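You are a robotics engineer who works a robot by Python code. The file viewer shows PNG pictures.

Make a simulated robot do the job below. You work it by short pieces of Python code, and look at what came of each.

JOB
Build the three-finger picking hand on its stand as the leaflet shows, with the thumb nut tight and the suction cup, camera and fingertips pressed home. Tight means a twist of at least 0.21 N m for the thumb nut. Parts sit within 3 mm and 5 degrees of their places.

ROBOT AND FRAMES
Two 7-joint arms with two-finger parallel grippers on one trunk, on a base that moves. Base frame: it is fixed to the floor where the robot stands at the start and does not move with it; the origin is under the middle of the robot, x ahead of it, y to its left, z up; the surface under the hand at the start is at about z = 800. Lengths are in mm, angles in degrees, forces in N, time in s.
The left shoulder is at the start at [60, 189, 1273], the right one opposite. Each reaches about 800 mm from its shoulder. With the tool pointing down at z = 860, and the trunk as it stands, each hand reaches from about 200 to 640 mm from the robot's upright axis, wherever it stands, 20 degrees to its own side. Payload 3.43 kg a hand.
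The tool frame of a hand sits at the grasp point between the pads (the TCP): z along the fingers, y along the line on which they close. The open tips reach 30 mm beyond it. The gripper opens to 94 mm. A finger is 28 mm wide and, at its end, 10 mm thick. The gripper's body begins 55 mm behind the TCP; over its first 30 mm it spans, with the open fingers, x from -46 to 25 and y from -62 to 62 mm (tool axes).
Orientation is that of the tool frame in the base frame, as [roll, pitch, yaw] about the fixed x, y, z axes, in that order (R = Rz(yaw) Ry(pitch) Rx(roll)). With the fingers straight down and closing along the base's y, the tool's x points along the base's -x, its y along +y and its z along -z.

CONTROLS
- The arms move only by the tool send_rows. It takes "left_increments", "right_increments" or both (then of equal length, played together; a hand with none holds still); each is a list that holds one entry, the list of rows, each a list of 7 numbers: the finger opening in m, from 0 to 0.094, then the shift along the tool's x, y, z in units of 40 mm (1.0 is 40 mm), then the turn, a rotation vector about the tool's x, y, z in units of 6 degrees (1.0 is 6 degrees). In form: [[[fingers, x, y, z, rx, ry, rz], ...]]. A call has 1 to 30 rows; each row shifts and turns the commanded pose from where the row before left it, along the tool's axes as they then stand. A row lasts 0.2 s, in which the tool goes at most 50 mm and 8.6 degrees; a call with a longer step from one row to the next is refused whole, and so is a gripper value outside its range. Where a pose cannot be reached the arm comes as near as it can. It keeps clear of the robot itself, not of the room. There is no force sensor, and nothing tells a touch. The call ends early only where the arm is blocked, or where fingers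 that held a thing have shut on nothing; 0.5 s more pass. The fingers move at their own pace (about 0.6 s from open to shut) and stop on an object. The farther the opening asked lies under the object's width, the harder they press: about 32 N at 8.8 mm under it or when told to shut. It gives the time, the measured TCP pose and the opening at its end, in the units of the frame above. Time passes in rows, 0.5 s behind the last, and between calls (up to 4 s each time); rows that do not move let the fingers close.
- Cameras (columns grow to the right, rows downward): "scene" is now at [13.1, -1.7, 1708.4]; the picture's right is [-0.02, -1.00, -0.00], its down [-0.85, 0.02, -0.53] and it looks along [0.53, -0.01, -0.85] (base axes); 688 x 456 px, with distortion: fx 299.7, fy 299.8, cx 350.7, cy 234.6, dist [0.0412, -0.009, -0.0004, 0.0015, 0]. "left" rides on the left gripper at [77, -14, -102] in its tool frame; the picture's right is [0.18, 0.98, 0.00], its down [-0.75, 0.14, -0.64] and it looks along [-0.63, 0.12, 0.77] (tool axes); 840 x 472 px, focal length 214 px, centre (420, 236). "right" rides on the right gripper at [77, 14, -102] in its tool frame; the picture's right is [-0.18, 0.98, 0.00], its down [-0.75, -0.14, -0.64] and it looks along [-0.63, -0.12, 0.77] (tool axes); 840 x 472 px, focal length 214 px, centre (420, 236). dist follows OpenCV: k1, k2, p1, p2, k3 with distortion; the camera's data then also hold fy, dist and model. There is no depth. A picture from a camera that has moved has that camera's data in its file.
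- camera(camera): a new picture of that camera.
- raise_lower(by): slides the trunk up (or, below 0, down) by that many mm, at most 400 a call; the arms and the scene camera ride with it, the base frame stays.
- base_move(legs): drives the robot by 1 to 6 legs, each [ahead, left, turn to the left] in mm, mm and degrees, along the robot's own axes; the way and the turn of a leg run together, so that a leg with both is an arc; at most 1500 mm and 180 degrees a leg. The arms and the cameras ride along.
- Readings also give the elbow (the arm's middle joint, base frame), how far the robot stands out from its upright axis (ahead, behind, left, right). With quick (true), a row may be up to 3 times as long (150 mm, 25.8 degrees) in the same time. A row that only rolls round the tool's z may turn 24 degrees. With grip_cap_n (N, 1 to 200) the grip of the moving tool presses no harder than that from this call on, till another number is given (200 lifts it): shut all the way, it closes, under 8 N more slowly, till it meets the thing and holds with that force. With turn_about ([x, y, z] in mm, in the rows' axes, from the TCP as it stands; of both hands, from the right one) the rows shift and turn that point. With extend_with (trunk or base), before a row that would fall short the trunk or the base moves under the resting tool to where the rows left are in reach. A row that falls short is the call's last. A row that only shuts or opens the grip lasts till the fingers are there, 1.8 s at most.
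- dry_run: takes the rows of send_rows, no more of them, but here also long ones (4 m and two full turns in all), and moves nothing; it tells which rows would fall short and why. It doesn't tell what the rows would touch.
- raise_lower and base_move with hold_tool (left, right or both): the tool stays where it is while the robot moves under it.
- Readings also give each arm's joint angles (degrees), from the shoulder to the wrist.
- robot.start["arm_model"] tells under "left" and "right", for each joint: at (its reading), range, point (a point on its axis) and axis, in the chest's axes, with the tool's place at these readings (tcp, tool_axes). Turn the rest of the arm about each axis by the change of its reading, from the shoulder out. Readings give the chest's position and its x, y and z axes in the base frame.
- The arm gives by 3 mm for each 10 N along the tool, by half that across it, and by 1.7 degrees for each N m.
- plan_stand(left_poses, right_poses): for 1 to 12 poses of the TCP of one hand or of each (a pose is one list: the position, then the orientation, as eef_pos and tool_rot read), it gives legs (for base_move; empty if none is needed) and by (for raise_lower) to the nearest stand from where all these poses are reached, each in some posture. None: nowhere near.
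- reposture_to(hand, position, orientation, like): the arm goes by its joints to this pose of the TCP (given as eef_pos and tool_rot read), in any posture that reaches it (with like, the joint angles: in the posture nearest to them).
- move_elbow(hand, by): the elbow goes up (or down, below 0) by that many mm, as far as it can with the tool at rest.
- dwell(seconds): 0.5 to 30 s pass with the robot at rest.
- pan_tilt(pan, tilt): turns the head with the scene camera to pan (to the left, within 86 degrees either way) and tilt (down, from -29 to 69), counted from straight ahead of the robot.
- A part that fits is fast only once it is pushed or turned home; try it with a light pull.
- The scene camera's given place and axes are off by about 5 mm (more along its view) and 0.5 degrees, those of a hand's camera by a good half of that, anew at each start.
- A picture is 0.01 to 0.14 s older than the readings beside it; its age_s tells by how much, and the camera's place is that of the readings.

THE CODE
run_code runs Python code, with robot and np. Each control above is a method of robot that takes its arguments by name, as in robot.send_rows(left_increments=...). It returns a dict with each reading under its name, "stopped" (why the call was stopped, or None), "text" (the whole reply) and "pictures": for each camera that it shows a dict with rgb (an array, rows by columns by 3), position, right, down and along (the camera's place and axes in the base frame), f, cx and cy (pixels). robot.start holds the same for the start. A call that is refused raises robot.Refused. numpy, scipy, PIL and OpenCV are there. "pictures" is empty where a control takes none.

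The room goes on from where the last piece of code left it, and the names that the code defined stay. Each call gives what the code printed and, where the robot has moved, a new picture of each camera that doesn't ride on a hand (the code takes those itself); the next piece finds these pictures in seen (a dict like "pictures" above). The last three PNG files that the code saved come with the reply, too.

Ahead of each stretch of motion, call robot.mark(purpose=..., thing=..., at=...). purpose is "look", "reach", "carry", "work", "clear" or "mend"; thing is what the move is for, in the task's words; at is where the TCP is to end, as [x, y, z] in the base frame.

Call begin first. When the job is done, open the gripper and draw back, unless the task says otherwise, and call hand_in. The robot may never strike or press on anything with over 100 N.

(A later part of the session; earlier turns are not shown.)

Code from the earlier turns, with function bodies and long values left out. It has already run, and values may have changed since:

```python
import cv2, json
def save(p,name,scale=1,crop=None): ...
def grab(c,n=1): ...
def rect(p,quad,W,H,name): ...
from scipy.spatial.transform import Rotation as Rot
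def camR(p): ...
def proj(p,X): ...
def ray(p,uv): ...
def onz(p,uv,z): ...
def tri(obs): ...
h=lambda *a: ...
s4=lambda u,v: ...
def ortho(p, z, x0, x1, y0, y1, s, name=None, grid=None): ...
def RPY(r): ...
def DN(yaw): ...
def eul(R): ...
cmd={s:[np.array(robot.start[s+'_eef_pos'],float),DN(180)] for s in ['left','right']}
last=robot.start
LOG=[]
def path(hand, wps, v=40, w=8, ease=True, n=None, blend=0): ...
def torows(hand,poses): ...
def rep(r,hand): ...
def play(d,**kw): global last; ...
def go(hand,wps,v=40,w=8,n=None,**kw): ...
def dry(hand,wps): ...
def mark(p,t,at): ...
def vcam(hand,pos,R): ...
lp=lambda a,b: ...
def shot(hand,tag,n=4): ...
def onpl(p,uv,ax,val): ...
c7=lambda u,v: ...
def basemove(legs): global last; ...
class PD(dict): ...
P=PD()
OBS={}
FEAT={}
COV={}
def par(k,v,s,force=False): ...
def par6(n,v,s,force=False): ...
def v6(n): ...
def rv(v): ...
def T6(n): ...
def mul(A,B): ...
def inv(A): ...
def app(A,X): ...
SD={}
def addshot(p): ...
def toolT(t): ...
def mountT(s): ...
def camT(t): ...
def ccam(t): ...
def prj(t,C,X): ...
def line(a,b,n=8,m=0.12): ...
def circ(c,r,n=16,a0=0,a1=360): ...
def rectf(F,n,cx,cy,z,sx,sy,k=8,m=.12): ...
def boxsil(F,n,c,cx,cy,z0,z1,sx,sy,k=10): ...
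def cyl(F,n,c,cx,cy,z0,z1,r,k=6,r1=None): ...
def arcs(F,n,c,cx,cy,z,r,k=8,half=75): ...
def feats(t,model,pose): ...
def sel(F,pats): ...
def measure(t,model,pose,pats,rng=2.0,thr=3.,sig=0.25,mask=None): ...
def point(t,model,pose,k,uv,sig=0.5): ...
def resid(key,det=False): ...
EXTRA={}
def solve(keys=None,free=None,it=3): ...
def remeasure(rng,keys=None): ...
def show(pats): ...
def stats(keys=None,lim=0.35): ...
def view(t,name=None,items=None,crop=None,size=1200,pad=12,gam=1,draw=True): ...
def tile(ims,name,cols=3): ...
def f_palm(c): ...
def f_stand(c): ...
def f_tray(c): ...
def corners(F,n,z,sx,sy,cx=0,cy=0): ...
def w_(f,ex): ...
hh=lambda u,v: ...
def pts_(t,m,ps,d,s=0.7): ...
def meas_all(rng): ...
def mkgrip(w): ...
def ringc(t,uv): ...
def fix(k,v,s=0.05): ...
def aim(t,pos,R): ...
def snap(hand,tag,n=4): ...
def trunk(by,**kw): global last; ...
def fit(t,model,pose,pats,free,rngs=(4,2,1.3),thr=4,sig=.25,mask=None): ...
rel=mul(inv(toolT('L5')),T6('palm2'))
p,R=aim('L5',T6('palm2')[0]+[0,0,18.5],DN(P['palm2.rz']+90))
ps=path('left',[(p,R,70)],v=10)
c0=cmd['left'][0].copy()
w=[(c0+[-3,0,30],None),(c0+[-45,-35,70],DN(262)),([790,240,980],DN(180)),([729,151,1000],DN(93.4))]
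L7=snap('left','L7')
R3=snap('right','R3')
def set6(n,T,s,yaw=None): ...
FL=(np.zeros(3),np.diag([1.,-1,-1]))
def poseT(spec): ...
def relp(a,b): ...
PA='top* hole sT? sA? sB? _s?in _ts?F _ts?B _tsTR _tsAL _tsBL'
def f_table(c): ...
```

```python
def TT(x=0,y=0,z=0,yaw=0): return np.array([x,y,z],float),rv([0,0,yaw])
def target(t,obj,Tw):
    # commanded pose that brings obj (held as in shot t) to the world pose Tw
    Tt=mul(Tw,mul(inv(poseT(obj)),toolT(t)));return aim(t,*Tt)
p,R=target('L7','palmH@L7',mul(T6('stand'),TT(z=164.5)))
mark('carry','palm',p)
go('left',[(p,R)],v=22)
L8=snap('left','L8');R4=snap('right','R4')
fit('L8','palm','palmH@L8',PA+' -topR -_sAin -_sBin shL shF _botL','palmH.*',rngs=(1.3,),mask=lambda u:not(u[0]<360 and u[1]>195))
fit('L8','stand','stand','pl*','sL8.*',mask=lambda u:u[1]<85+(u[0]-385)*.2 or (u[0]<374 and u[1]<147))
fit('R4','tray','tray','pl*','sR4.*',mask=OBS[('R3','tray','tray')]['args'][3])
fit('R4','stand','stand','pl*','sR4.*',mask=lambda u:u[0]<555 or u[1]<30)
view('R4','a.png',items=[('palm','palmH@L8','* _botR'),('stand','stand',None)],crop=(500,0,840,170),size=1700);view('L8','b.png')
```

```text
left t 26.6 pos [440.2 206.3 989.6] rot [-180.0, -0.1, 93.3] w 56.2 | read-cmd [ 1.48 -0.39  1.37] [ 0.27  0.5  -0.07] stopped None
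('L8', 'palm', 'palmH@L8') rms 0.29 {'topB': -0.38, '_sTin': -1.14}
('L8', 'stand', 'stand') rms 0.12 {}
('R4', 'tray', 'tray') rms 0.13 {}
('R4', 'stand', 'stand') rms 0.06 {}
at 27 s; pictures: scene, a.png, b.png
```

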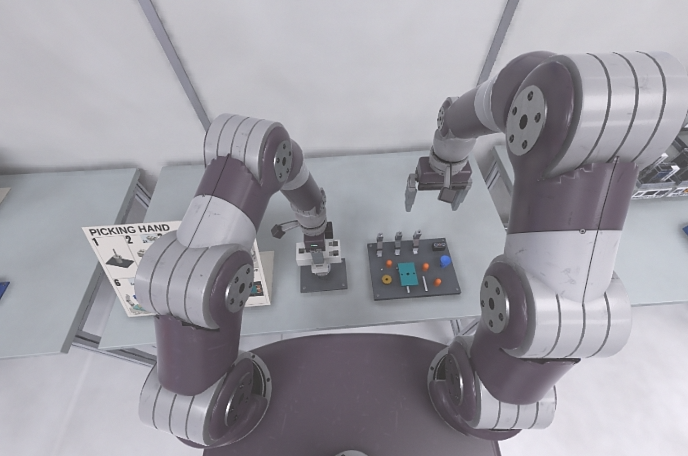

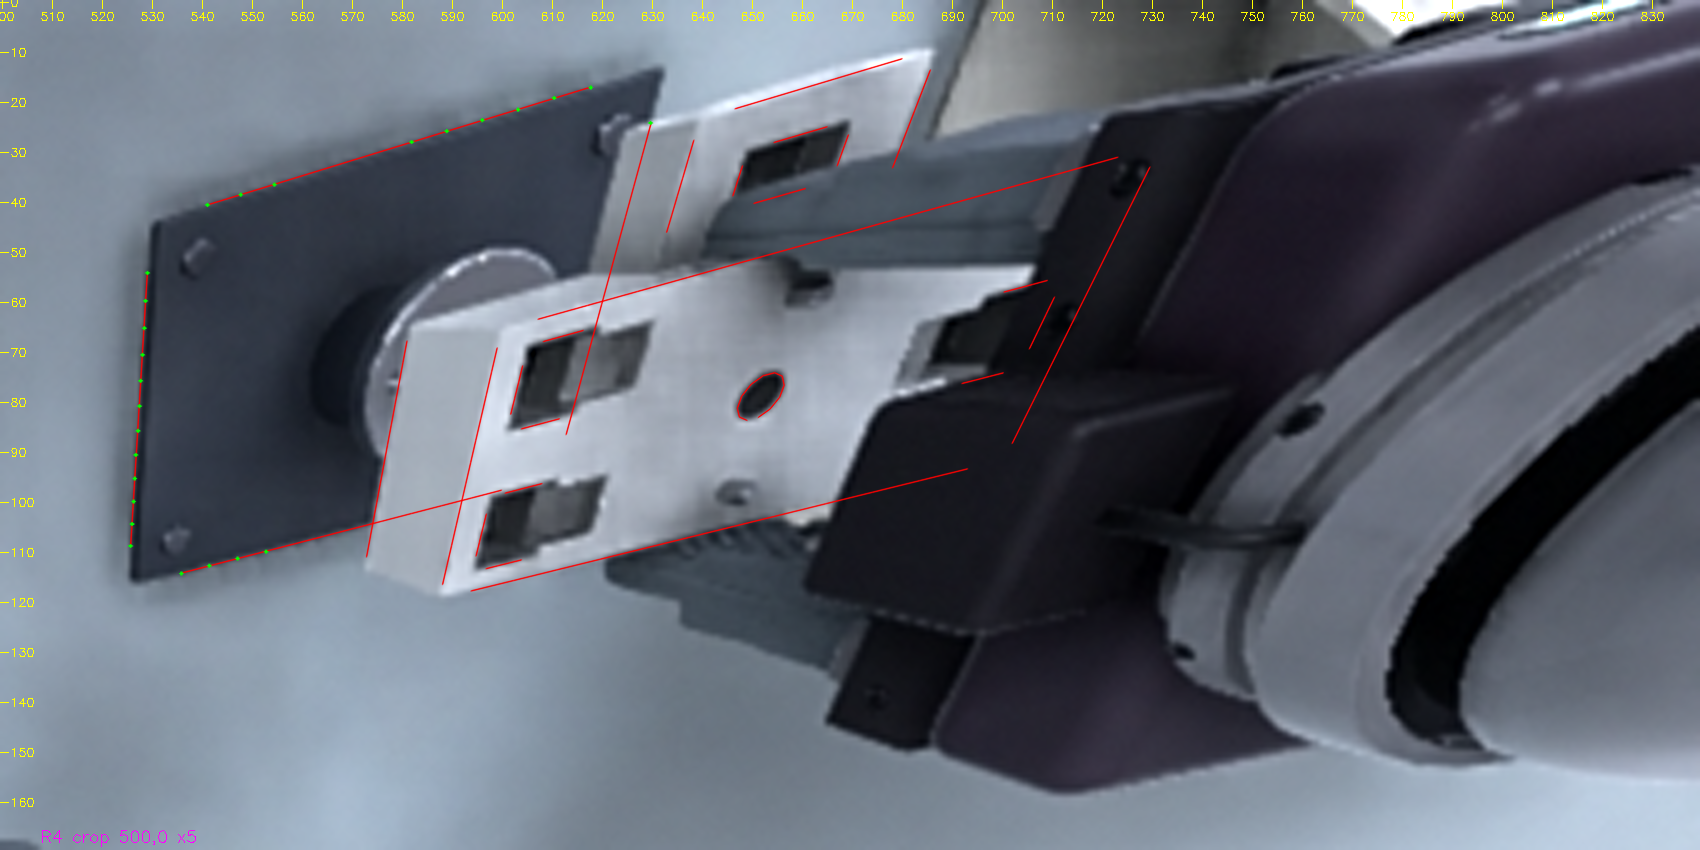

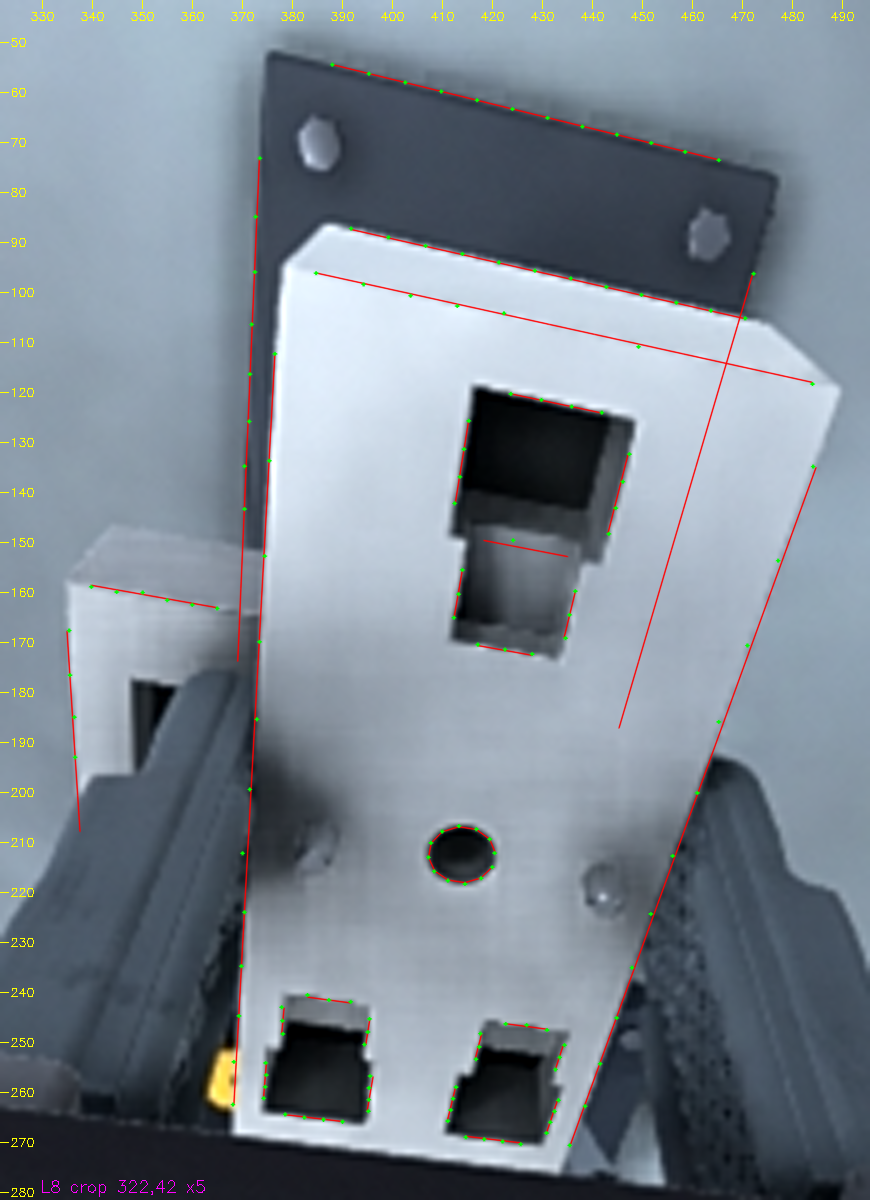

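```python
measure('R4','palm','palmH@L8','topR topB hole sA? sB? _botR shF',1.3,4,.25,lambda u:u[0]<660 or u[1]<25)
P['tb.f']=-168.2;P['tb.b']=547.6;P['tb.r']=-649.6
free_=lambda u:u[1]<160 or (u[1]<235 and (u[0]<260 or u[0]>580))
for t in ['L0','L1','L2','L7','L8','R0','R3','R4']: measure(t,'table','stand','f',1.5,3,.3,free_)
solve();remeasure(1.3);solve()
stats([k for k in OBS if k[1]=='table'])
v=relp('palmH@L8','stand');show('palmH.* stand.* mleft.* mright.* st.* pa.*')
print(app(mul(inv(T6('stand')),poseT('palmH@L8')),[0,0,-36]))
def errs(ts):
    for t in ts: print(t,v6('s'+t),'fit-read',toolT(t)[0]-SD[t]['tcp'],'fit-cmd',toolT(t)[0]-SD[t]['cmd'][0],np.degrees(Rot.from_matrix(toolT(t)[1]@SD[t]['cmd'][1].T).as_rotvec()))
errs(SD)
tile([view(t,items=[('stand','stand','_post* _ptop* _pin* flX')],size=700) for t in ['L0','L1','L2','R0']],'b.png',2)
```

```text
('L0', 'table', 'stand') rms 0.58 {}
('L1', 'table', 'stand') rms 0.20 {}
('L2', 'table', 'stand') rms 0.18 {}
('L7', 'table', 'stand') rms 0.16 {}
('L8', 'table', 'stand') rms 0.18 {}
('R0', 'table', 'stand') rms 0.20 {}
('R3', 'table', 'stand') rms 0.11 {}
('R4', 'table', 'stand') rms 0.07 {}
palmH@L8 in stand [  0.91   0.21 164.93   0.22   0.25   0.03] +- [0.18 0.18 0.34 0.07 0.11 0.06]
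palmH.x=-0.40(0.25)  palmH.y=0.03(0.06)  palmH.z=-17.86(0.55)  palmH.rx=0.25(0.10)  palmH.ry=-0.15(0.06)  palmH.rz=-89.98(0.05)
stand.x=438.82(0.27)  stand.y=206.12(0.26)  stand.z=806.13(0.67)  stand.rx=0.00(0.02)  stand.ry=-0.01(0.02)  stand.rz=3.36(0.05)
mleft.x=1.63(0.29)  mleft.y=2.03(0.11)  mleft.z=0.71(0.54)  mleft.rx=-0.28(0.04)  mleft.ry=0.01(0.05)  mleft.rz=-0.27(0.05)
mright.x=-2.00(0.28)  mright.y=0.01(0.13)  mright.z=4.34(0.54)  mright.rx=-0.20(0.04)  mright.ry=-0.06(0.05)  mright.rz=0.10(0.05)
st.sx=109.91(0.13)  st.sy=149.93(0.17)  st.th=4.48(0.31)  st.fz=52.43(0.38)  st.fr=27.71(0.18)  st.ft=6.00(3.00)  st.pr=4.00(0.50)  st.pz=123.78(0.72)  st.pin=18.38(0.57)  st.pinh=8.26(1.10)  st.cr=16.00(-1.00)
pa.L=123.99(0.07)  pa.W=56.00(0.04)  pa.H=35.54(0.12)  pa.hr=4.48(0.02)  pa.sx=16.75(0.03)  pa.sy=14.53(0.14)  pa.so=48.15(0.08)  pa.sf=15.03(0.02)  pa.tw=12.87(0.05)  pa.ty=29.03(0.05)  pa.shz=-13.93(0.07)  pa.shx=53.91(0.05)  pa.shy=43.87(0.06)  pa.px=41.06(0.05)  pa.pw=10.01(0.10)  pa.pl=20.08(0.09)  pa.pin=18.30(1.00)  pa.pinh=6.00(3.00)
[  0.75   0.35 128.93]
L0 [-0.28  0.27 -0.27  0.04  0.05 -0.03] fit-read [-1.06 -0.55  0.26] fit-cmd [-1.06 -0.55  0.26] [ 0.12  0.07 -0.04]
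R0 [0.68 0.1  0.37 0.04 0.   0.02] fit-read [ 1.49  0.38 -0.16] fit-cmd [ 1.49  0.38 -0.16] [-0.04  0.04  0.  ]
L1 [-0.7  -0.43  0.37 -0.    0.02 -0.  ] fit-read [-0.59 -1.09  0.82] fit-cmd [-1.69 -0.29  1.02] [-0.01  0.1   0.15]
L2 [ 0.19 -0.16 -0.17 -0.03  0.09  0.04] fit-read [1.33 0.13 0.1 ] fit-cmd [1.33 0.13 0.1 ] [-0.03  0.19  0.02]
R1 [ 0.22  0.12  0.16  0.05 -0.03  0.02] fit-read [ 0.17 -0.14 -0.39] fit-cmd [ 0.17 -0.14 -0.39] [0.01 0.15 0.02]
L3 [-0.48 -0.07 -1.09  0.04  0.07 -0.05] fit-read [-0.47 -0.64  0.  ] fit-cmd [-2.37 -0.34  2.6 ] [-0.05  0.3  -0.27]
L4 [-0.    0.   -0.35  0.01  0.   -0.  ] fit-read [-0.78 -0.04  0.26] fit-cmd [ 2.68 -0.02 13.9 ] [ 0.08 -2.14 -0.05]
R2 [0. 0. 0. 0. 0. 0.] fit-read [ 0.25  0.43 -0.2 ] fit-cmd [-2.25 -1.47  0.3 ] [0.03 0.05 0.02]
L5 [ 0.    0.    1.17  0.04 -0.03 -0.  ] fit-read [-0.06 -0.81  2.46] fit-cmd [-0.06 -0.81  2.46] [ 0.03  0.04 -0.1 ]
L6 [0. 0. 0. 0. 0. 0.] fit-read [-0.17 -0.41  0.33] fit-cmd [ 0.45 -1.6   1.83] [-0.05  0.2  -0.1 ]
L7 [ 0.65  0.34 -0.06  0.01 -0.03  0.01] fit-read [0.08 0.05 0.27] fit-cmd [0.08 0.05 0.27] [0.01 0.31 0.01]
R3 [-0.31 -0.26  0.27 -0.05  0.01 -0.03] fit-read [ 0.23  0.01 -0.67] fit-cmd [ 0.23  0.01 -0.67] [-0.01  0.13 -0.04]
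L8 [ 0.1   0.81 -0.52  0.    0.01 -0.03] fit-read [-0.51  0.45 -0.69] fit-cmd [0.97 0.05 0.68] [0.24 0.49 0.  ]
R4 [-0.07 -0.7   0.14  0.01  0.01 -0.03] fit-read [ 0.41 -0.43 -0.77] fit-cmd [ 0.81 -0.53 -0.87] [ 0.05  0.14 -0.04]
at 27 s; pictures: b.png
```

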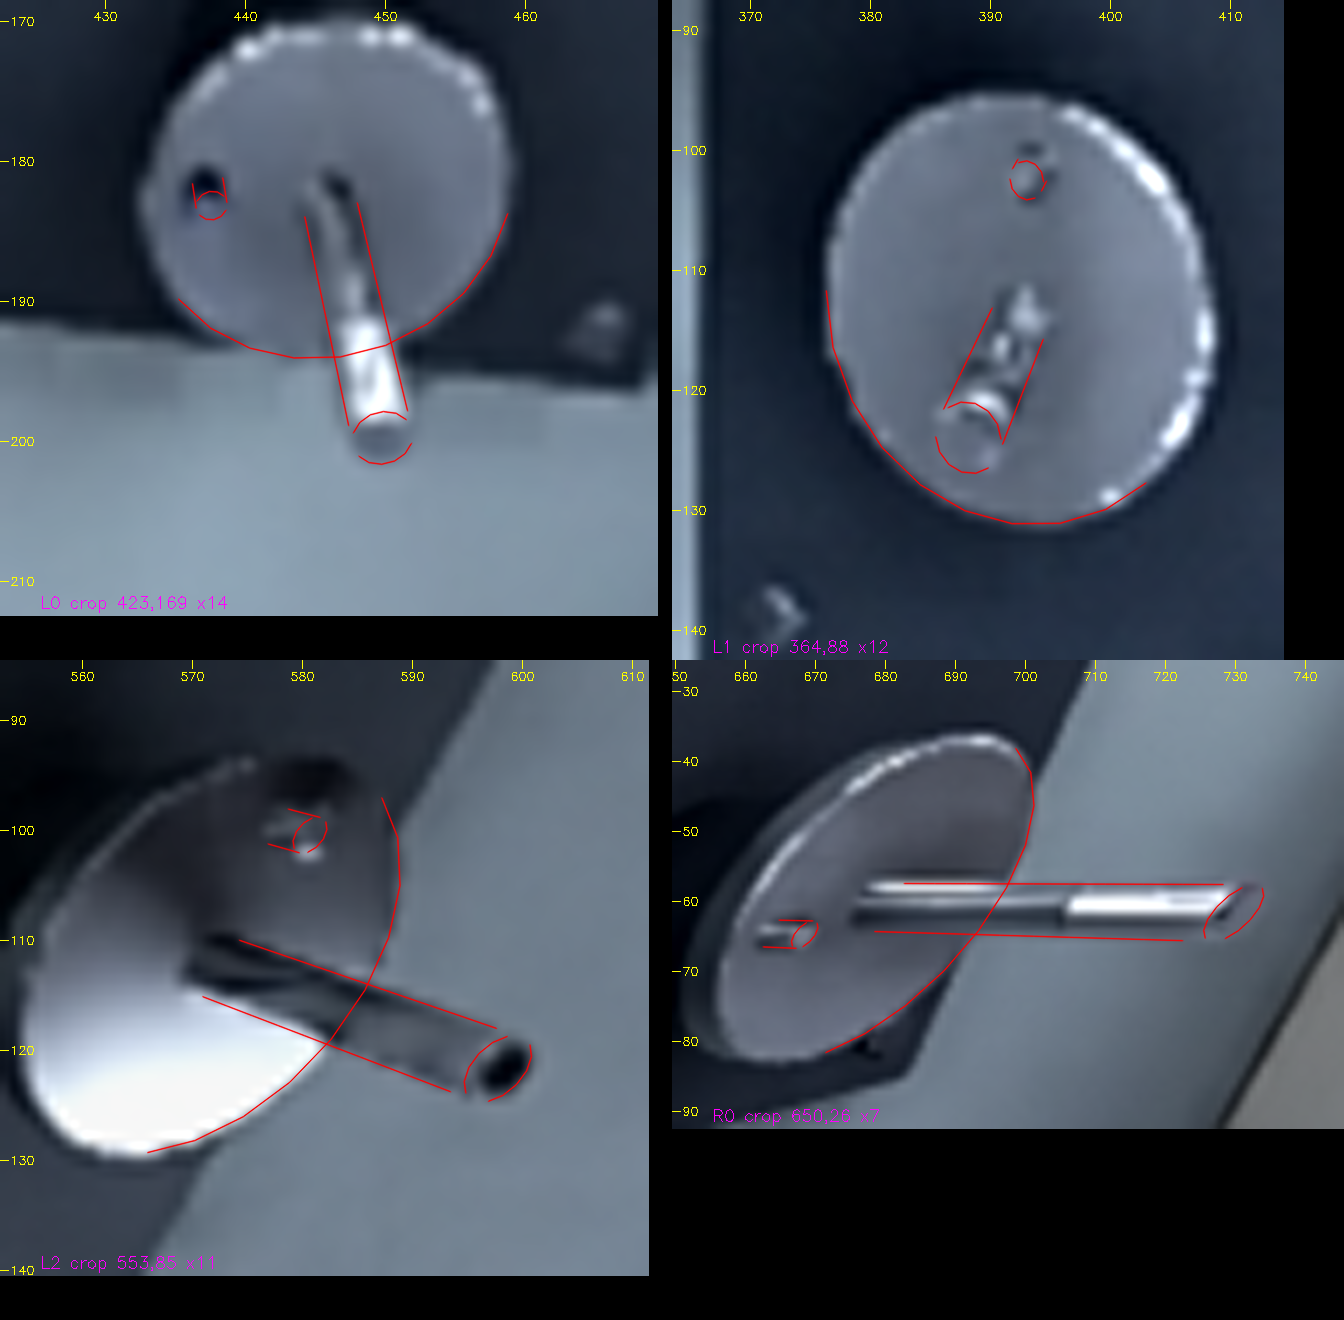

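```python
def lag(hand): return np.array(last[hand+'_eef_pos'])-cmd[hand][0]
p,R=target('L8','palmH@L8',mul(T6('stand'),TT(z=162.5)))
mark('carry','palm',p-[0,0,75])
go('left',[(p,R,None,2),(p-[0,0,11],R,None,4)])
if lag('left')[2]<4:
    go('left',[(p-[0,0,63],R,None,12),(p-[0,0,75.5],R,None,4)])
L9=snap('left','L9');R5=snap('right','R5')
view('R5','a.png',items=[('palm','palmH@L9','top* hole _botR'),('stand','stand','pl*')],crop=(500,0,760,170),size=1600);view('L9','b.png',items=[('palm','palmH@L9','top* hole _botL'),('stand','stand','pl*')])
```

```text
left t 28.2 pos [438.3 206.3 973.4] rot [179.5, 0.4, 93.4] w 56.2 | read-cmd [ 0.56 -0.19 -1.4 ] [0.   0.23 0.06] stopped None
left t 29.8 pos [439.3 206.2 956.1] rot [180.0, -0.3, 93.4] w 56.2 | read-cmd [ 1.56 -0.29 45.8 ] [0.67 0.77 0.06] stopped stopped in row 6 (left hand): the arm was blocked; the commanded pose is now the measured one
t: 29.8
left_eef_pos: [439.3, 206.2, 956.1]
left_tool_rot: [180.0, -0.3, 93.4]
left_gripper_width: 56.2
left_joint angles: [-16.2, 43.4, 26.8, 92.2, -0.8, 17.6, -69.8]
left_elbow: [326.7, 234.3, 1410.3]
right_eef_pos: [445.5, -70.6, 1181.2]
right_tool_rot: [-180.0, 0.0, -179.9]
right_gripper_width: 94.1
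right_joint angles: [0.9, 17.3, 11.6, 104.4, 0.0, 46.8, -0.9]
right_elbow: [224.1, -68.8, 1547.4]
left joints allow a turn about the tool's z of: [100.0, -240.0]
trunk travel left (down, up): [-847.0, 143.0]
robot x, y, heading: [10.0, 125.0, -0.0]
stands out: [482.0, 248.0, 269.0, 258.0]
chest position: [10.3, 123.1, 1273.4]
chest axes: [[1.0, 0.0023, -0.0008], [-0.0023, 1.0, 0.0006], [0.0008, -0.0006, 1.0]]
head pan, tilt: [-1.2, 57.8]
stopped in row 6 (left hand): the arm was blocked; the commanded pose is now the measured one
Traceback (most recent call last):
  File "code24", line 7, in <module>
    go('left',[(p-[0,0,63],R,None,12),(p-[0,0,75.5],R,None,4)])
    ~~^^^^^^^^^^^^^^^^^^^^^^^^^^^^^^^^^^^^^^^^^^^^^^^^^^^^^^^^^
  File "code5", line 50, in go
    def go(hand,wps,v=40,w=8,n=None,**kw): return play({hand:path(hand,wps,v,w,n=n)},**kw)
                                                  ~~~~^^^^^^^^^^^^^^^^^^^^^^^^^^^^^^^^^^^^
  File "code5", line 48, in play
    if r['stopped']: print(r['text']); raise RuntimeError('stopped')
                                       ^^^^^^^^^^^^^^^^^^^^^^^^^^^^^
RuntimeError: stopped
at 30 s; pictures: scene
```

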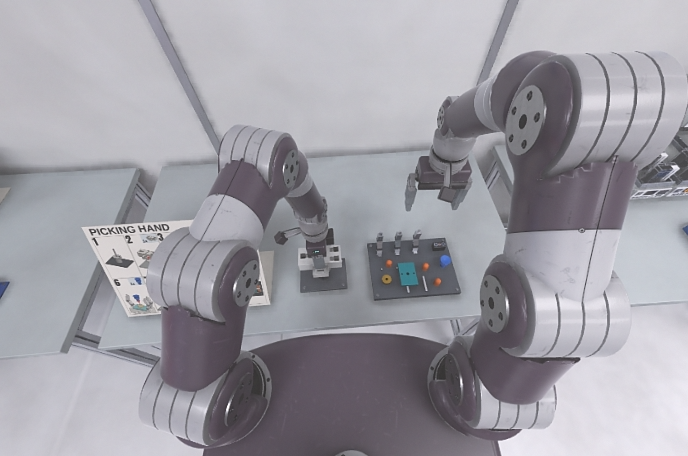

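```python
def resync(hand): cmd[hand]=[np.array(last[hand+'_eef_pos'],float),RPY(last[hand+'_tool_rot'])]
resync('left')
L9=snap('left','L9');R5=snap('right','R5')
view('R5','a.png',items=[('palm','palmH@L9','top* hole _botR'),('stand','stand','pl*')],crop=(500,0,760,170),size=1600);view('L9','b.png',items=[('palm','palmH@L9','top* hole _botL'),('stand','stand','pl*')],pad=40)
```

```text
at 30 s; pictures: a.png, b.png
```

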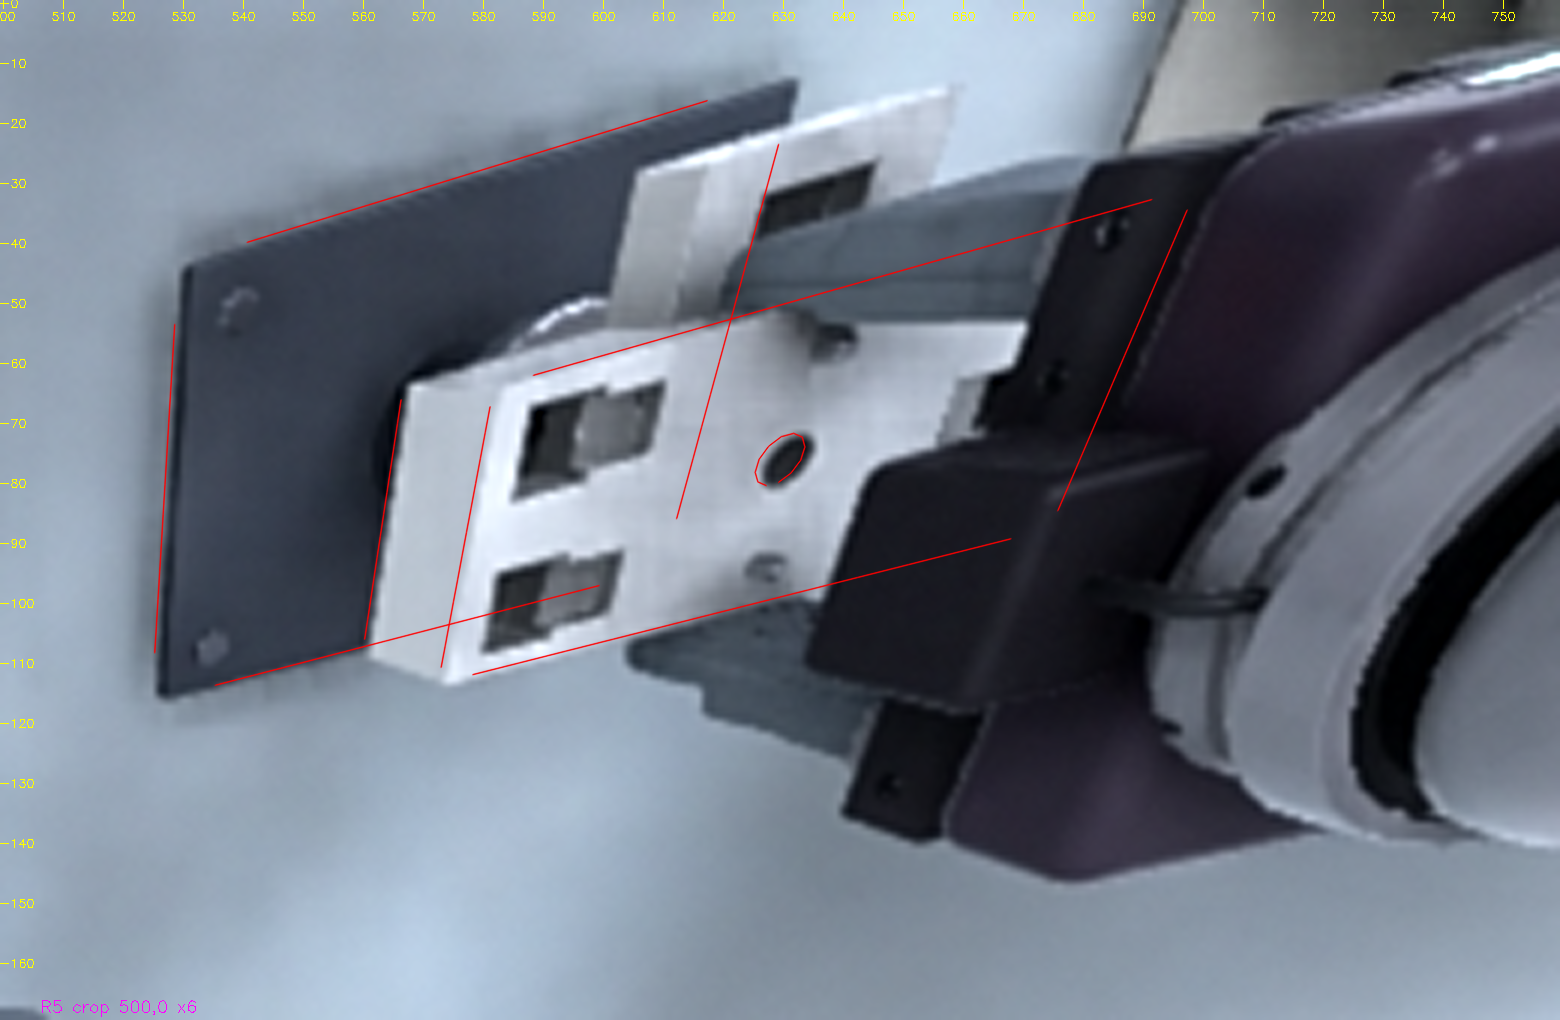

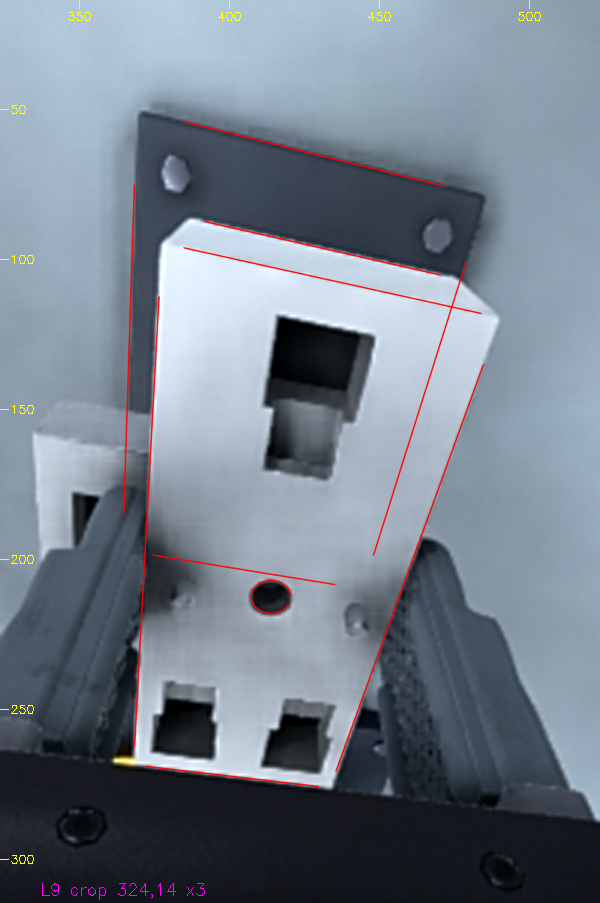

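```python
def palmfit(tl,tr,name):
    set6(name,T6('palmH'),[2,.2,2,.3,3,.3])
    fit(tl,'palm',name+'@'+tl,PA+' -topR -_s?in shL shF _botL',name+'.*',rngs=(3,1.3),mask=lambda u:not(u[0]<360 and u[1]>195))
    fit(tl,'stand','stand','pl*','s'+tl+'.*',mask=lambda u:u[1]<85+(u[0]-385)*.2 or (u[0]<372 and u[1]<147))
    measure(tl,'table','stand','f',1.5,3,.3,free_)
    fit(tr,'tray','tray','pl*','s'+tr+'.*',mask=OBS[('R3','tray','tray')]['args'][3])
    fit(tr,'stand','stand','plF plbR plB','s'+tr+'.*',mask=lambda u:u[0]<540 or (u[1]<45 and u[0]<600))
    fit(tr,'palm',name+'@'+tl,'topR topB hole sA? sB? _botR shF','s'+tl+'.*',rngs=(3,1.3),mask=lambda u:u[0]<620 or u[1]<85)
    K=[k for k in OBS if k[0] in (tl,tr)];solve(K,'s%s.* s%s.* %s.*'%(tl,tr,name));remeasure(1.3,K);solve(K,'s%s.* s%s.* %s.*'%(tl,tr,name))
    relp(name+'@'+tl,'stand');show(name+'.*');print('bottom',app(mul(inv(T6('stand')),poseT(name+'@'+tl)),[0,0,-36]));errs([tl])
palmfit('L9','R5','palmH2')
S2=grab('scene',6);save(S2,'a.png',10,(260,200,380,300))
print(LOG[-2:])
```

```text
('L9', 'palm', 'palmH2@L9') rms 0.25 {}
('L9', 'stand', 'stand') rms 0.12 {}
('R5', 'tray', 'tray') rms 0.07 {}
('R5', 'stand', 'stand') rms 0.06 {}
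('R5', 'palm', 'palmH2@L9') rms 0.16 {}
palmH2@L9 in stand [  0.45  -0.54 133.43   0.41   0.07   0.1 ] +- [0.15 0.12 0.22 0.07 0.12 0.06]
palmH2.x=-0.27(0.03)  palmH2.y=0.05(0.02)  palmH2.z=-17.15(0.07)  palmH2.rx=-0.04(0.11)  palmH2.ry=-0.16(0.06)  palmH2.rz=-89.89(0.03)
bottom [ 0.41 -0.28 97.43]
L9 [-0.04 -0.27  0.38 -0.03  0.12 -0.07] fit-read [ 0.04 -0.4   0.62] fit-cmd [ 0.04 -0.4   0.62] [-0.05  0.09 -0.05]
[('left', (array([437.74, 206.49, 974.8 ]), array([[-0.06,  1.  ,  0.01],
       [ 1.  ,  0.06, -0.01],
       [-0.01,  0.01, -1.  ]]), 0), [438.3, 206.3, 973.4], [179.5, 0.4, 93.4]), ('left', (array([437.74, 206.49, 910.3 ]), array([[-0.06,  1.  ,  0.01],
       [ 1.  ,  0.06, -0.01],
       [-0.01,  0.01, -1.  ]]), 0), [439.3, 206.2, 956.1], [180.0, -0.3, 93.4])]
at 30 s; pictures: a.png
```

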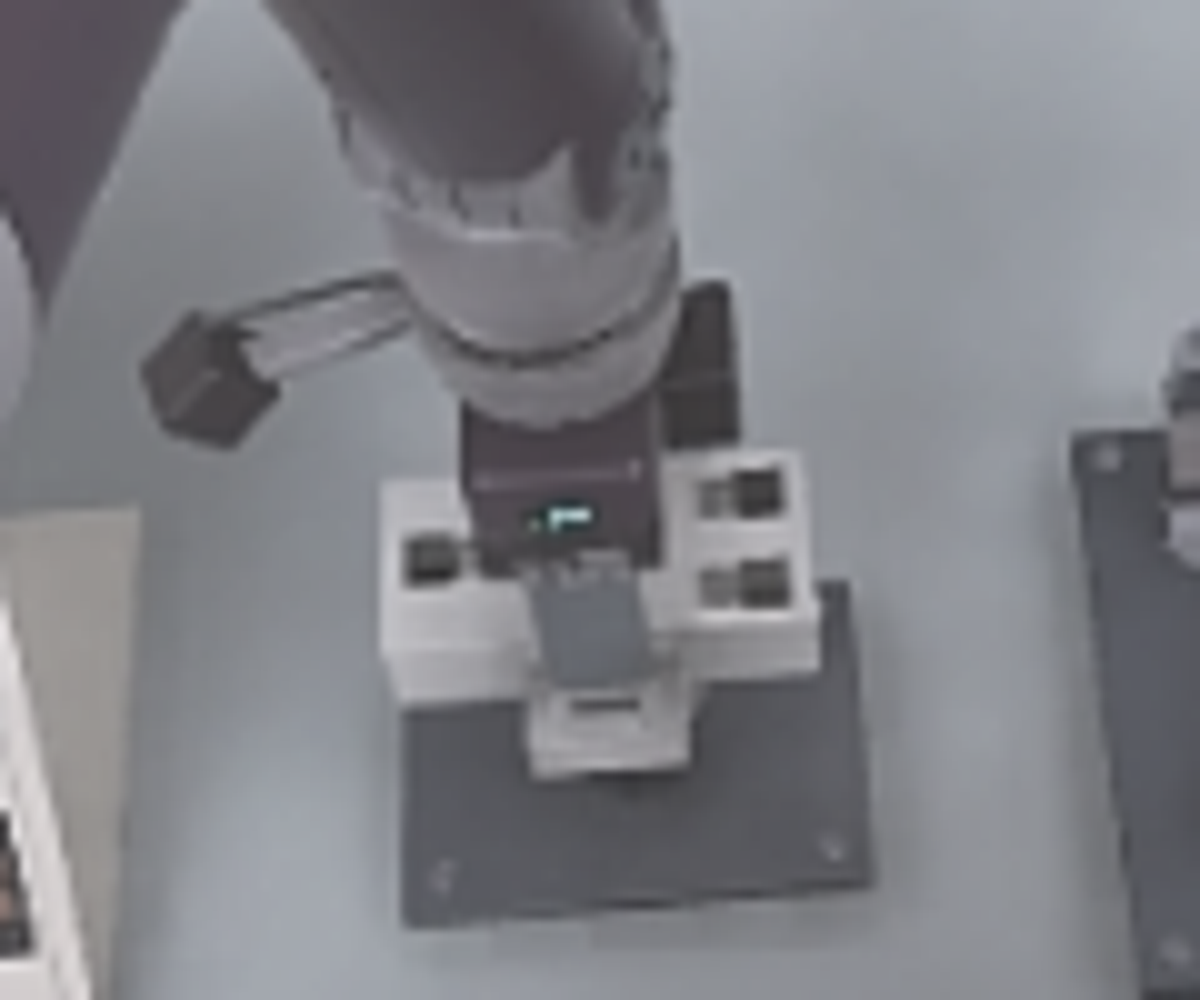

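```python
p,R=target('L9','palmH2@L9',mul(T6('stand'),TT(z=133.4)))
mark('mend','palm',p-[0,0,9])
go('left',[(p,R,None,0.7),(p-[0,0,9],R,None,2.5)])
snap('left','L10');snap('right','R6');palmfit('L10','R6','palmH3')
view('L10','b.png')
```

```text
left t 31.4 pos [439.1 206.5 956. ] rot [179.7, 0.3, 93.4] w 56.2 | read-cmd [ 0.31 -0.33  8.93] [-0.17 -0.24  0.1 ] stopped None
('L10', 'palm', 'palmH3@L10') rms 0.26 {}
('L10', 'stand', 'stand') rms 0.13 {}
('R6', 'tray', 'tray') rms 0.09 {}
('R6', 'stand', 'stand') rms 0.07 {}
('R6', 'palm', 'palmH3@L10') rms 0.20 {'shF': -0.38}
palmH3@L10 in stand [  0.34  -0.36 133.11  -0.14  -0.26   0.05] +- [0.15 0.12 0.22 0.07 0.12 0.06]
palmH3.x=-0.27(0.03)  palmH3.y=0.06(0.02)  palmH3.z=-17.14(0.07)  palmH3.rx=-0.04(0.11)  palmH3.ry=-0.14(0.05)  palmH3.rz=-89.89(0.03)
bottom [ 0.51 -0.45 97.11]
L10 [ 0.22 -0.2  -0.5   0.01  0.05 -0.05] fit-read [ 0.02 -0.37  0.38] fit-cmd [ 0.33 -0.7   9.31] [-0.16 -0.18  0.01]
at 31 s; pictures: scene, b.png
```

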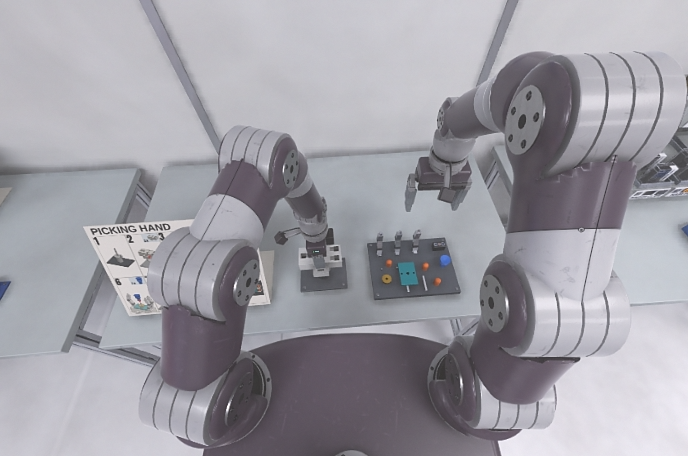

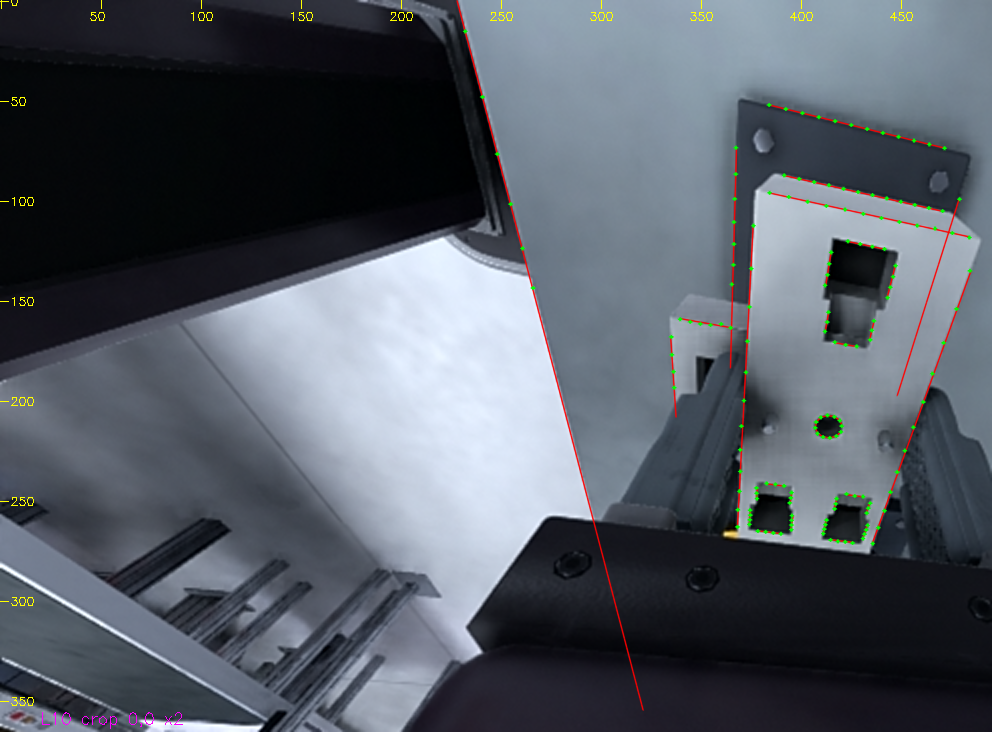

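```python
p2=p+[-0.3,0.3,3.5];R2_=R
mark('mend','palm',p2)
go('left',[(p+[0,0,2.5],R,None,6),(p2,R,None,1.2)])
snap('left','L11');snap('right','R7');palmfit('L11','R7','palmH4')
```

```text
left t 32.6 pos [439.9 206.5 957.3] rot [179.7, 0.3, 93.4] w 56.2 | read-cmd [ 1.41 -0.63 -2.27] [-0.17 -0.24  0.1 ] stopped None
('L11', 'palm', 'palmH4@L11') rms 0.25 {'shL': -0.43}
('L11', 'stand', 'stand') rms 0.10 {}
('R7', 'tray', 'tray') rms 0.09 {}
('R7', 'stand', 'stand') rms 0.08 {}
('R7', 'palm', 'palmH4@L11') rms 0.20 {'shF': -0.43}
palmH4@L11 in stand [  0.48   0.27 134.65  -0.16  -0.22   0.12] +- [0.15 0.12 0.22 0.07 0.12 0.06]
palmH4.x=-0.26(0.03)  palmH4.y=0.05(0.02)  palmH4.z=-17.13(0.07)  palmH4.rx=-0.04(0.11)  palmH4.ry=-0.14(0.05)  palmH4.rz=-89.87(0.03)
bottom [ 0.62  0.17 98.65]
L11 [-0.23  0.22 -0.37 -0.01  0.07 -0.04] fit-read [-0.68  0.25  0.61] fit-cmd [ 0.73 -0.37 -1.66] [-0.18 -0.15  0.06]
at 33 s; pictures: scene
```

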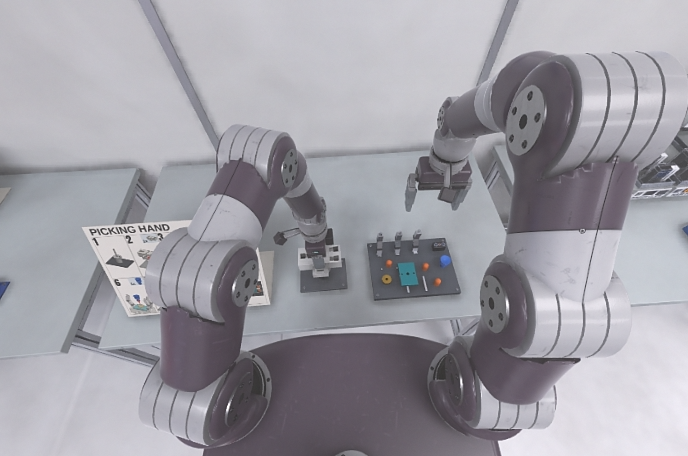

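```python
p3=p2+[-0.75,-0.1,-1.0]
mark('carry','palm',p3-[0,0,9])
go('left',[(p3,R,None,0.8),(p3-[0,0,9],R,None,2.5)])
snap('left','L12');snap('right','R8');palmfit('L12','R8','palmH5')
```

```text
left t 34.1 pos [438.3 205.6 955.2] rot [179.5, 0.0, 93.4] w 56.2 | read-cmd [ 0.56 -1.43  5.63] [ 0.14 -0.43  0.1 ] stopped None
('L12', 'palm', 'palmH5@L12') rms 0.27 {}
('L12', 'stand', 'stand') rms 0.12 {}
('R8', 'tray', 'tray') rms 0.07 {}
('R8', 'stand', 'stand') rms 0.06 {}
('R8', 'palm', 'palmH5@L12') rms 0.21 {'shF': -0.43}
palmH5@L12 in stand [  0.19  -0.31 133.21   0.01  -0.44   0.08] +- [0.15 0.12 0.22 0.07 0.12 0.06]
palmH5.x=-0.26(0.03)  palmH5.y=0.06(0.02)  palmH5.z=-17.13(0.07)  palmH5.rx=-0.04(0.11)  palmH5.ry=-0.14(0.05)  palmH5.rz=-89.89(0.03)
bottom [ 0.47 -0.31 97.21]
L12 [ 0.88 -0.01  0.16 -0.05  0.03 -0.07] fit-read [0.61 0.5  1.27] fit-cmd [ 1.17 -0.93  6.9 ] [ 0.01 -0.35  0.04]
at 34 s; pictures: scene
```

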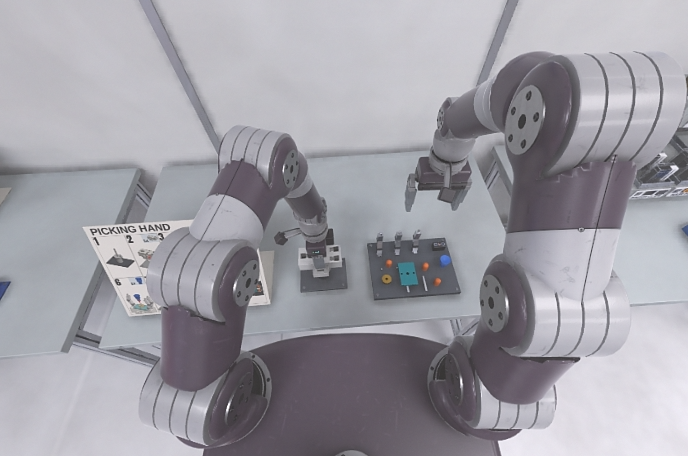

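```python
p4=cmd['left'][0]+[-1.6,0.7,0]
mark('mend','palm',p4)
go('left',[(p4,R,None,0.5)])
snap('left','L13');snap('right','R9');palmfit('L13','R9','palmH6')
```

```text
left t 35.4 pos [438.1 205.9 955.2] rot [179.4, 0.4, 93.4] w 56.2 | read-cmd [ 1.96 -1.83  5.63] [-0.26 -0.55  0.1 ] stopped None
('L13', 'palm', 'palmH6@L13') rms 0.27 {}
('L13', 'stand', 'stand') rms 0.13 {}
('R9', 'tray', 'tray') rms 0.07 {}
('R9', 'stand', 'stand') rms 0.06 {}
('R9', 'palm', 'palmH6@L13') rms 0.21 {'shF': -0.42}
palmH6@L13 in stand [  0.15  -0.06 133.16  -0.32  -0.58   0.08] +- [0.15 0.12 0.22 0.07 0.12 0.06]
palmH6.x=-0.26(0.03)  palmH6.y=0.06(0.02)  palmH6.z=-17.13(0.07)  palmH6.rx=-0.07(0.11)  palmH6.ry=-0.14(0.05)  palmH6.rz=-89.88(0.03)
bottom [ 0.51 -0.26 97.16]
L13 [ 0.2   0.03  0.31 -0.04  0.05 -0.02] fit-read [0.71 0.55 1.22] fit-cmd [ 2.67 -1.28  6.85] [-0.31 -0.48  0.02]
at 35 s; pictures: scene
```

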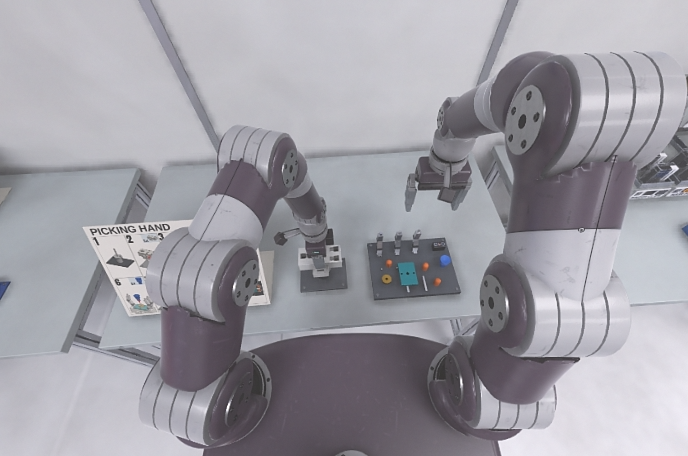

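```python
X=snap('left','L13b',24);X['pose']='L13'
tile([view(t,items=[('stand','stand','_ptop*')],crop=(400,200,428,225),size=500,gam=.6,draw=d) for d in (False,True) for t in ['L8','L11','L13b']],'a.png',3)
tile([view('R0',items=[('stand','stand','_post* _ptop*')],crop=(655,45,745,78),size=1500,draw=False),view('R3',items=[('stand','stand','_post* _pin* flX')],crop=(565,45,625,98),size=900),view('L2',items=[('stand','stand','_post* _ptop*')],crop=(560,100,610,130),size=900,draw=False)],'b.png',1)
for l in LOG[-7:]: print(l[1][0],eul(l[1][1]),l[2],l[3])
print(last['left_joint angles'])
```

```text
[438.72 206.69 988.23] [179.52   0.2   93.37] [440.2, 206.3, 989.6] [-180.0, -0.1, 93.3]
[437.74 206.49 974.8 ] [179.27   0.42  93.34] [438.3, 206.3, 973.4] [179.5, 0.4, 93.4]
[437.74 206.49 910.3 ] [179.27   0.42  93.34] [439.3, 206.2, 956.1] [180.0, -0.3, 93.4]
[438.79 206.83 947.07] [179.93   0.11  93.3 ] [439.1, 206.5, 956.0] [179.7, 0.3, 93.4]
[438.49 207.13 959.57] [179.93   0.11  93.3 ] [439.9, 206.5, 957.3] [179.7, 0.3, 93.4]
[437.74 207.03 949.57] [179.93   0.11  93.3 ] [438.3, 205.6, 955.2] [179.5, 0.0, 93.4]
[436.14 207.73 949.57] [179.93   0.11  93.3 ] [438.1, 205.9, 955.2] [179.4, 0.4, 93.4]
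[-15.9, 43.2, 27.2, 92.5, 0.8, 16.4, -71.6]
at 35 s; pictures: a.png
```

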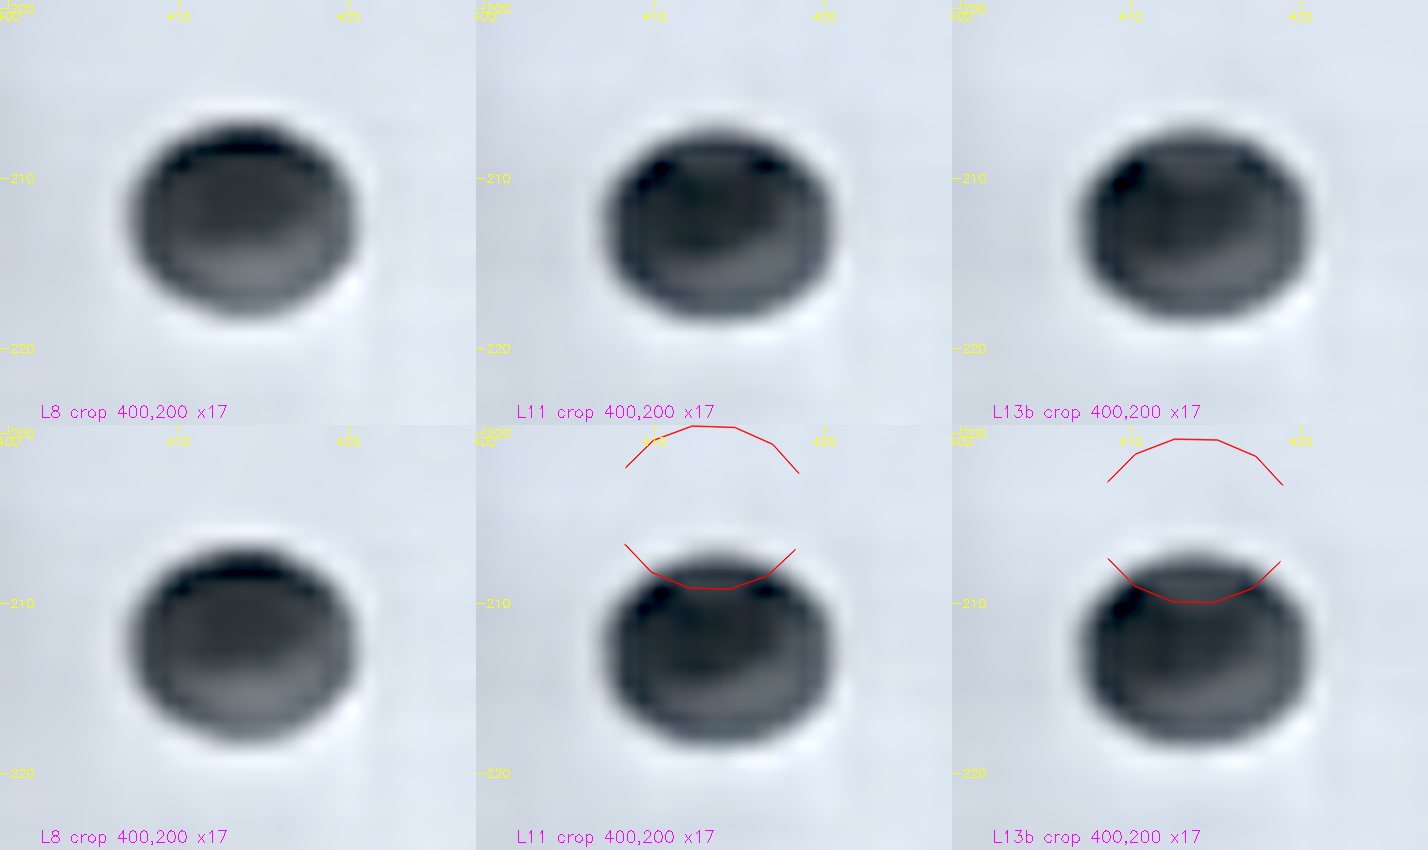

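```python
def patch(t,obj,z,r=6,s=40):
    g=np.arange(-r,r,1/s);X,Y=np.meshgrid(g,-g);Pn=np.stack([X.ravel(),Y.ravel(),np.full(X.size,z)],1)
    C=mul(inv(poseT(obj)),camT(t));u=prj(t,C,Pn).reshape(*X.shape,2).astype(np.float32)
    return cv2.remap(SD[t]['img'].mean(2),u[...,0],u[...,1],cv2.INTER_LANCZOS4)
a=patch('L8','palmH@L8',0);ims=[]
for t,o in [('L9','palmH2@L9'),('L11','palmH4@L11'),('L13b','palmH6@L13')]:
    b=patch(t,o,0);d=b/np.median(b)-a/np.median(a)
    im=np.ascontiguousarray(np.repeat(np.clip(128+d*900,0,255).astype(np.uint8)[...,None],3,2))
    T=mul(inv(poseT(o)),T6('stand'));c=mul(inv(poseT(o)),camT(t))[0];Q=app(T,circ([0,0,P['st.pz']],3.9,60));Q=c+(Q-c)*((0-c[2])/(Q[:,2]-c[2]))[:,None]
    cv2.polylines(im,[np.int32(np.stack([(Q[:,0]+6)*40,(6-Q[:,1])*40],1))],True,(255,0,0));cv2.circle(im,(240,240),180,(0,255,0));ims.append(im)
tile(ims,'d1.png')
tile([view('R0',items=[('stand','stand','_post* _ptop*')],crop=(655,45,745,78),size=1200,draw=False),view('L2',items=[('stand','stand','_post* _ptop*')],crop=(560,100,610,130),size=700,draw=False)],'d2.png',1)
```

```text
at 35 s; pictures: d1.png, d2.png
```

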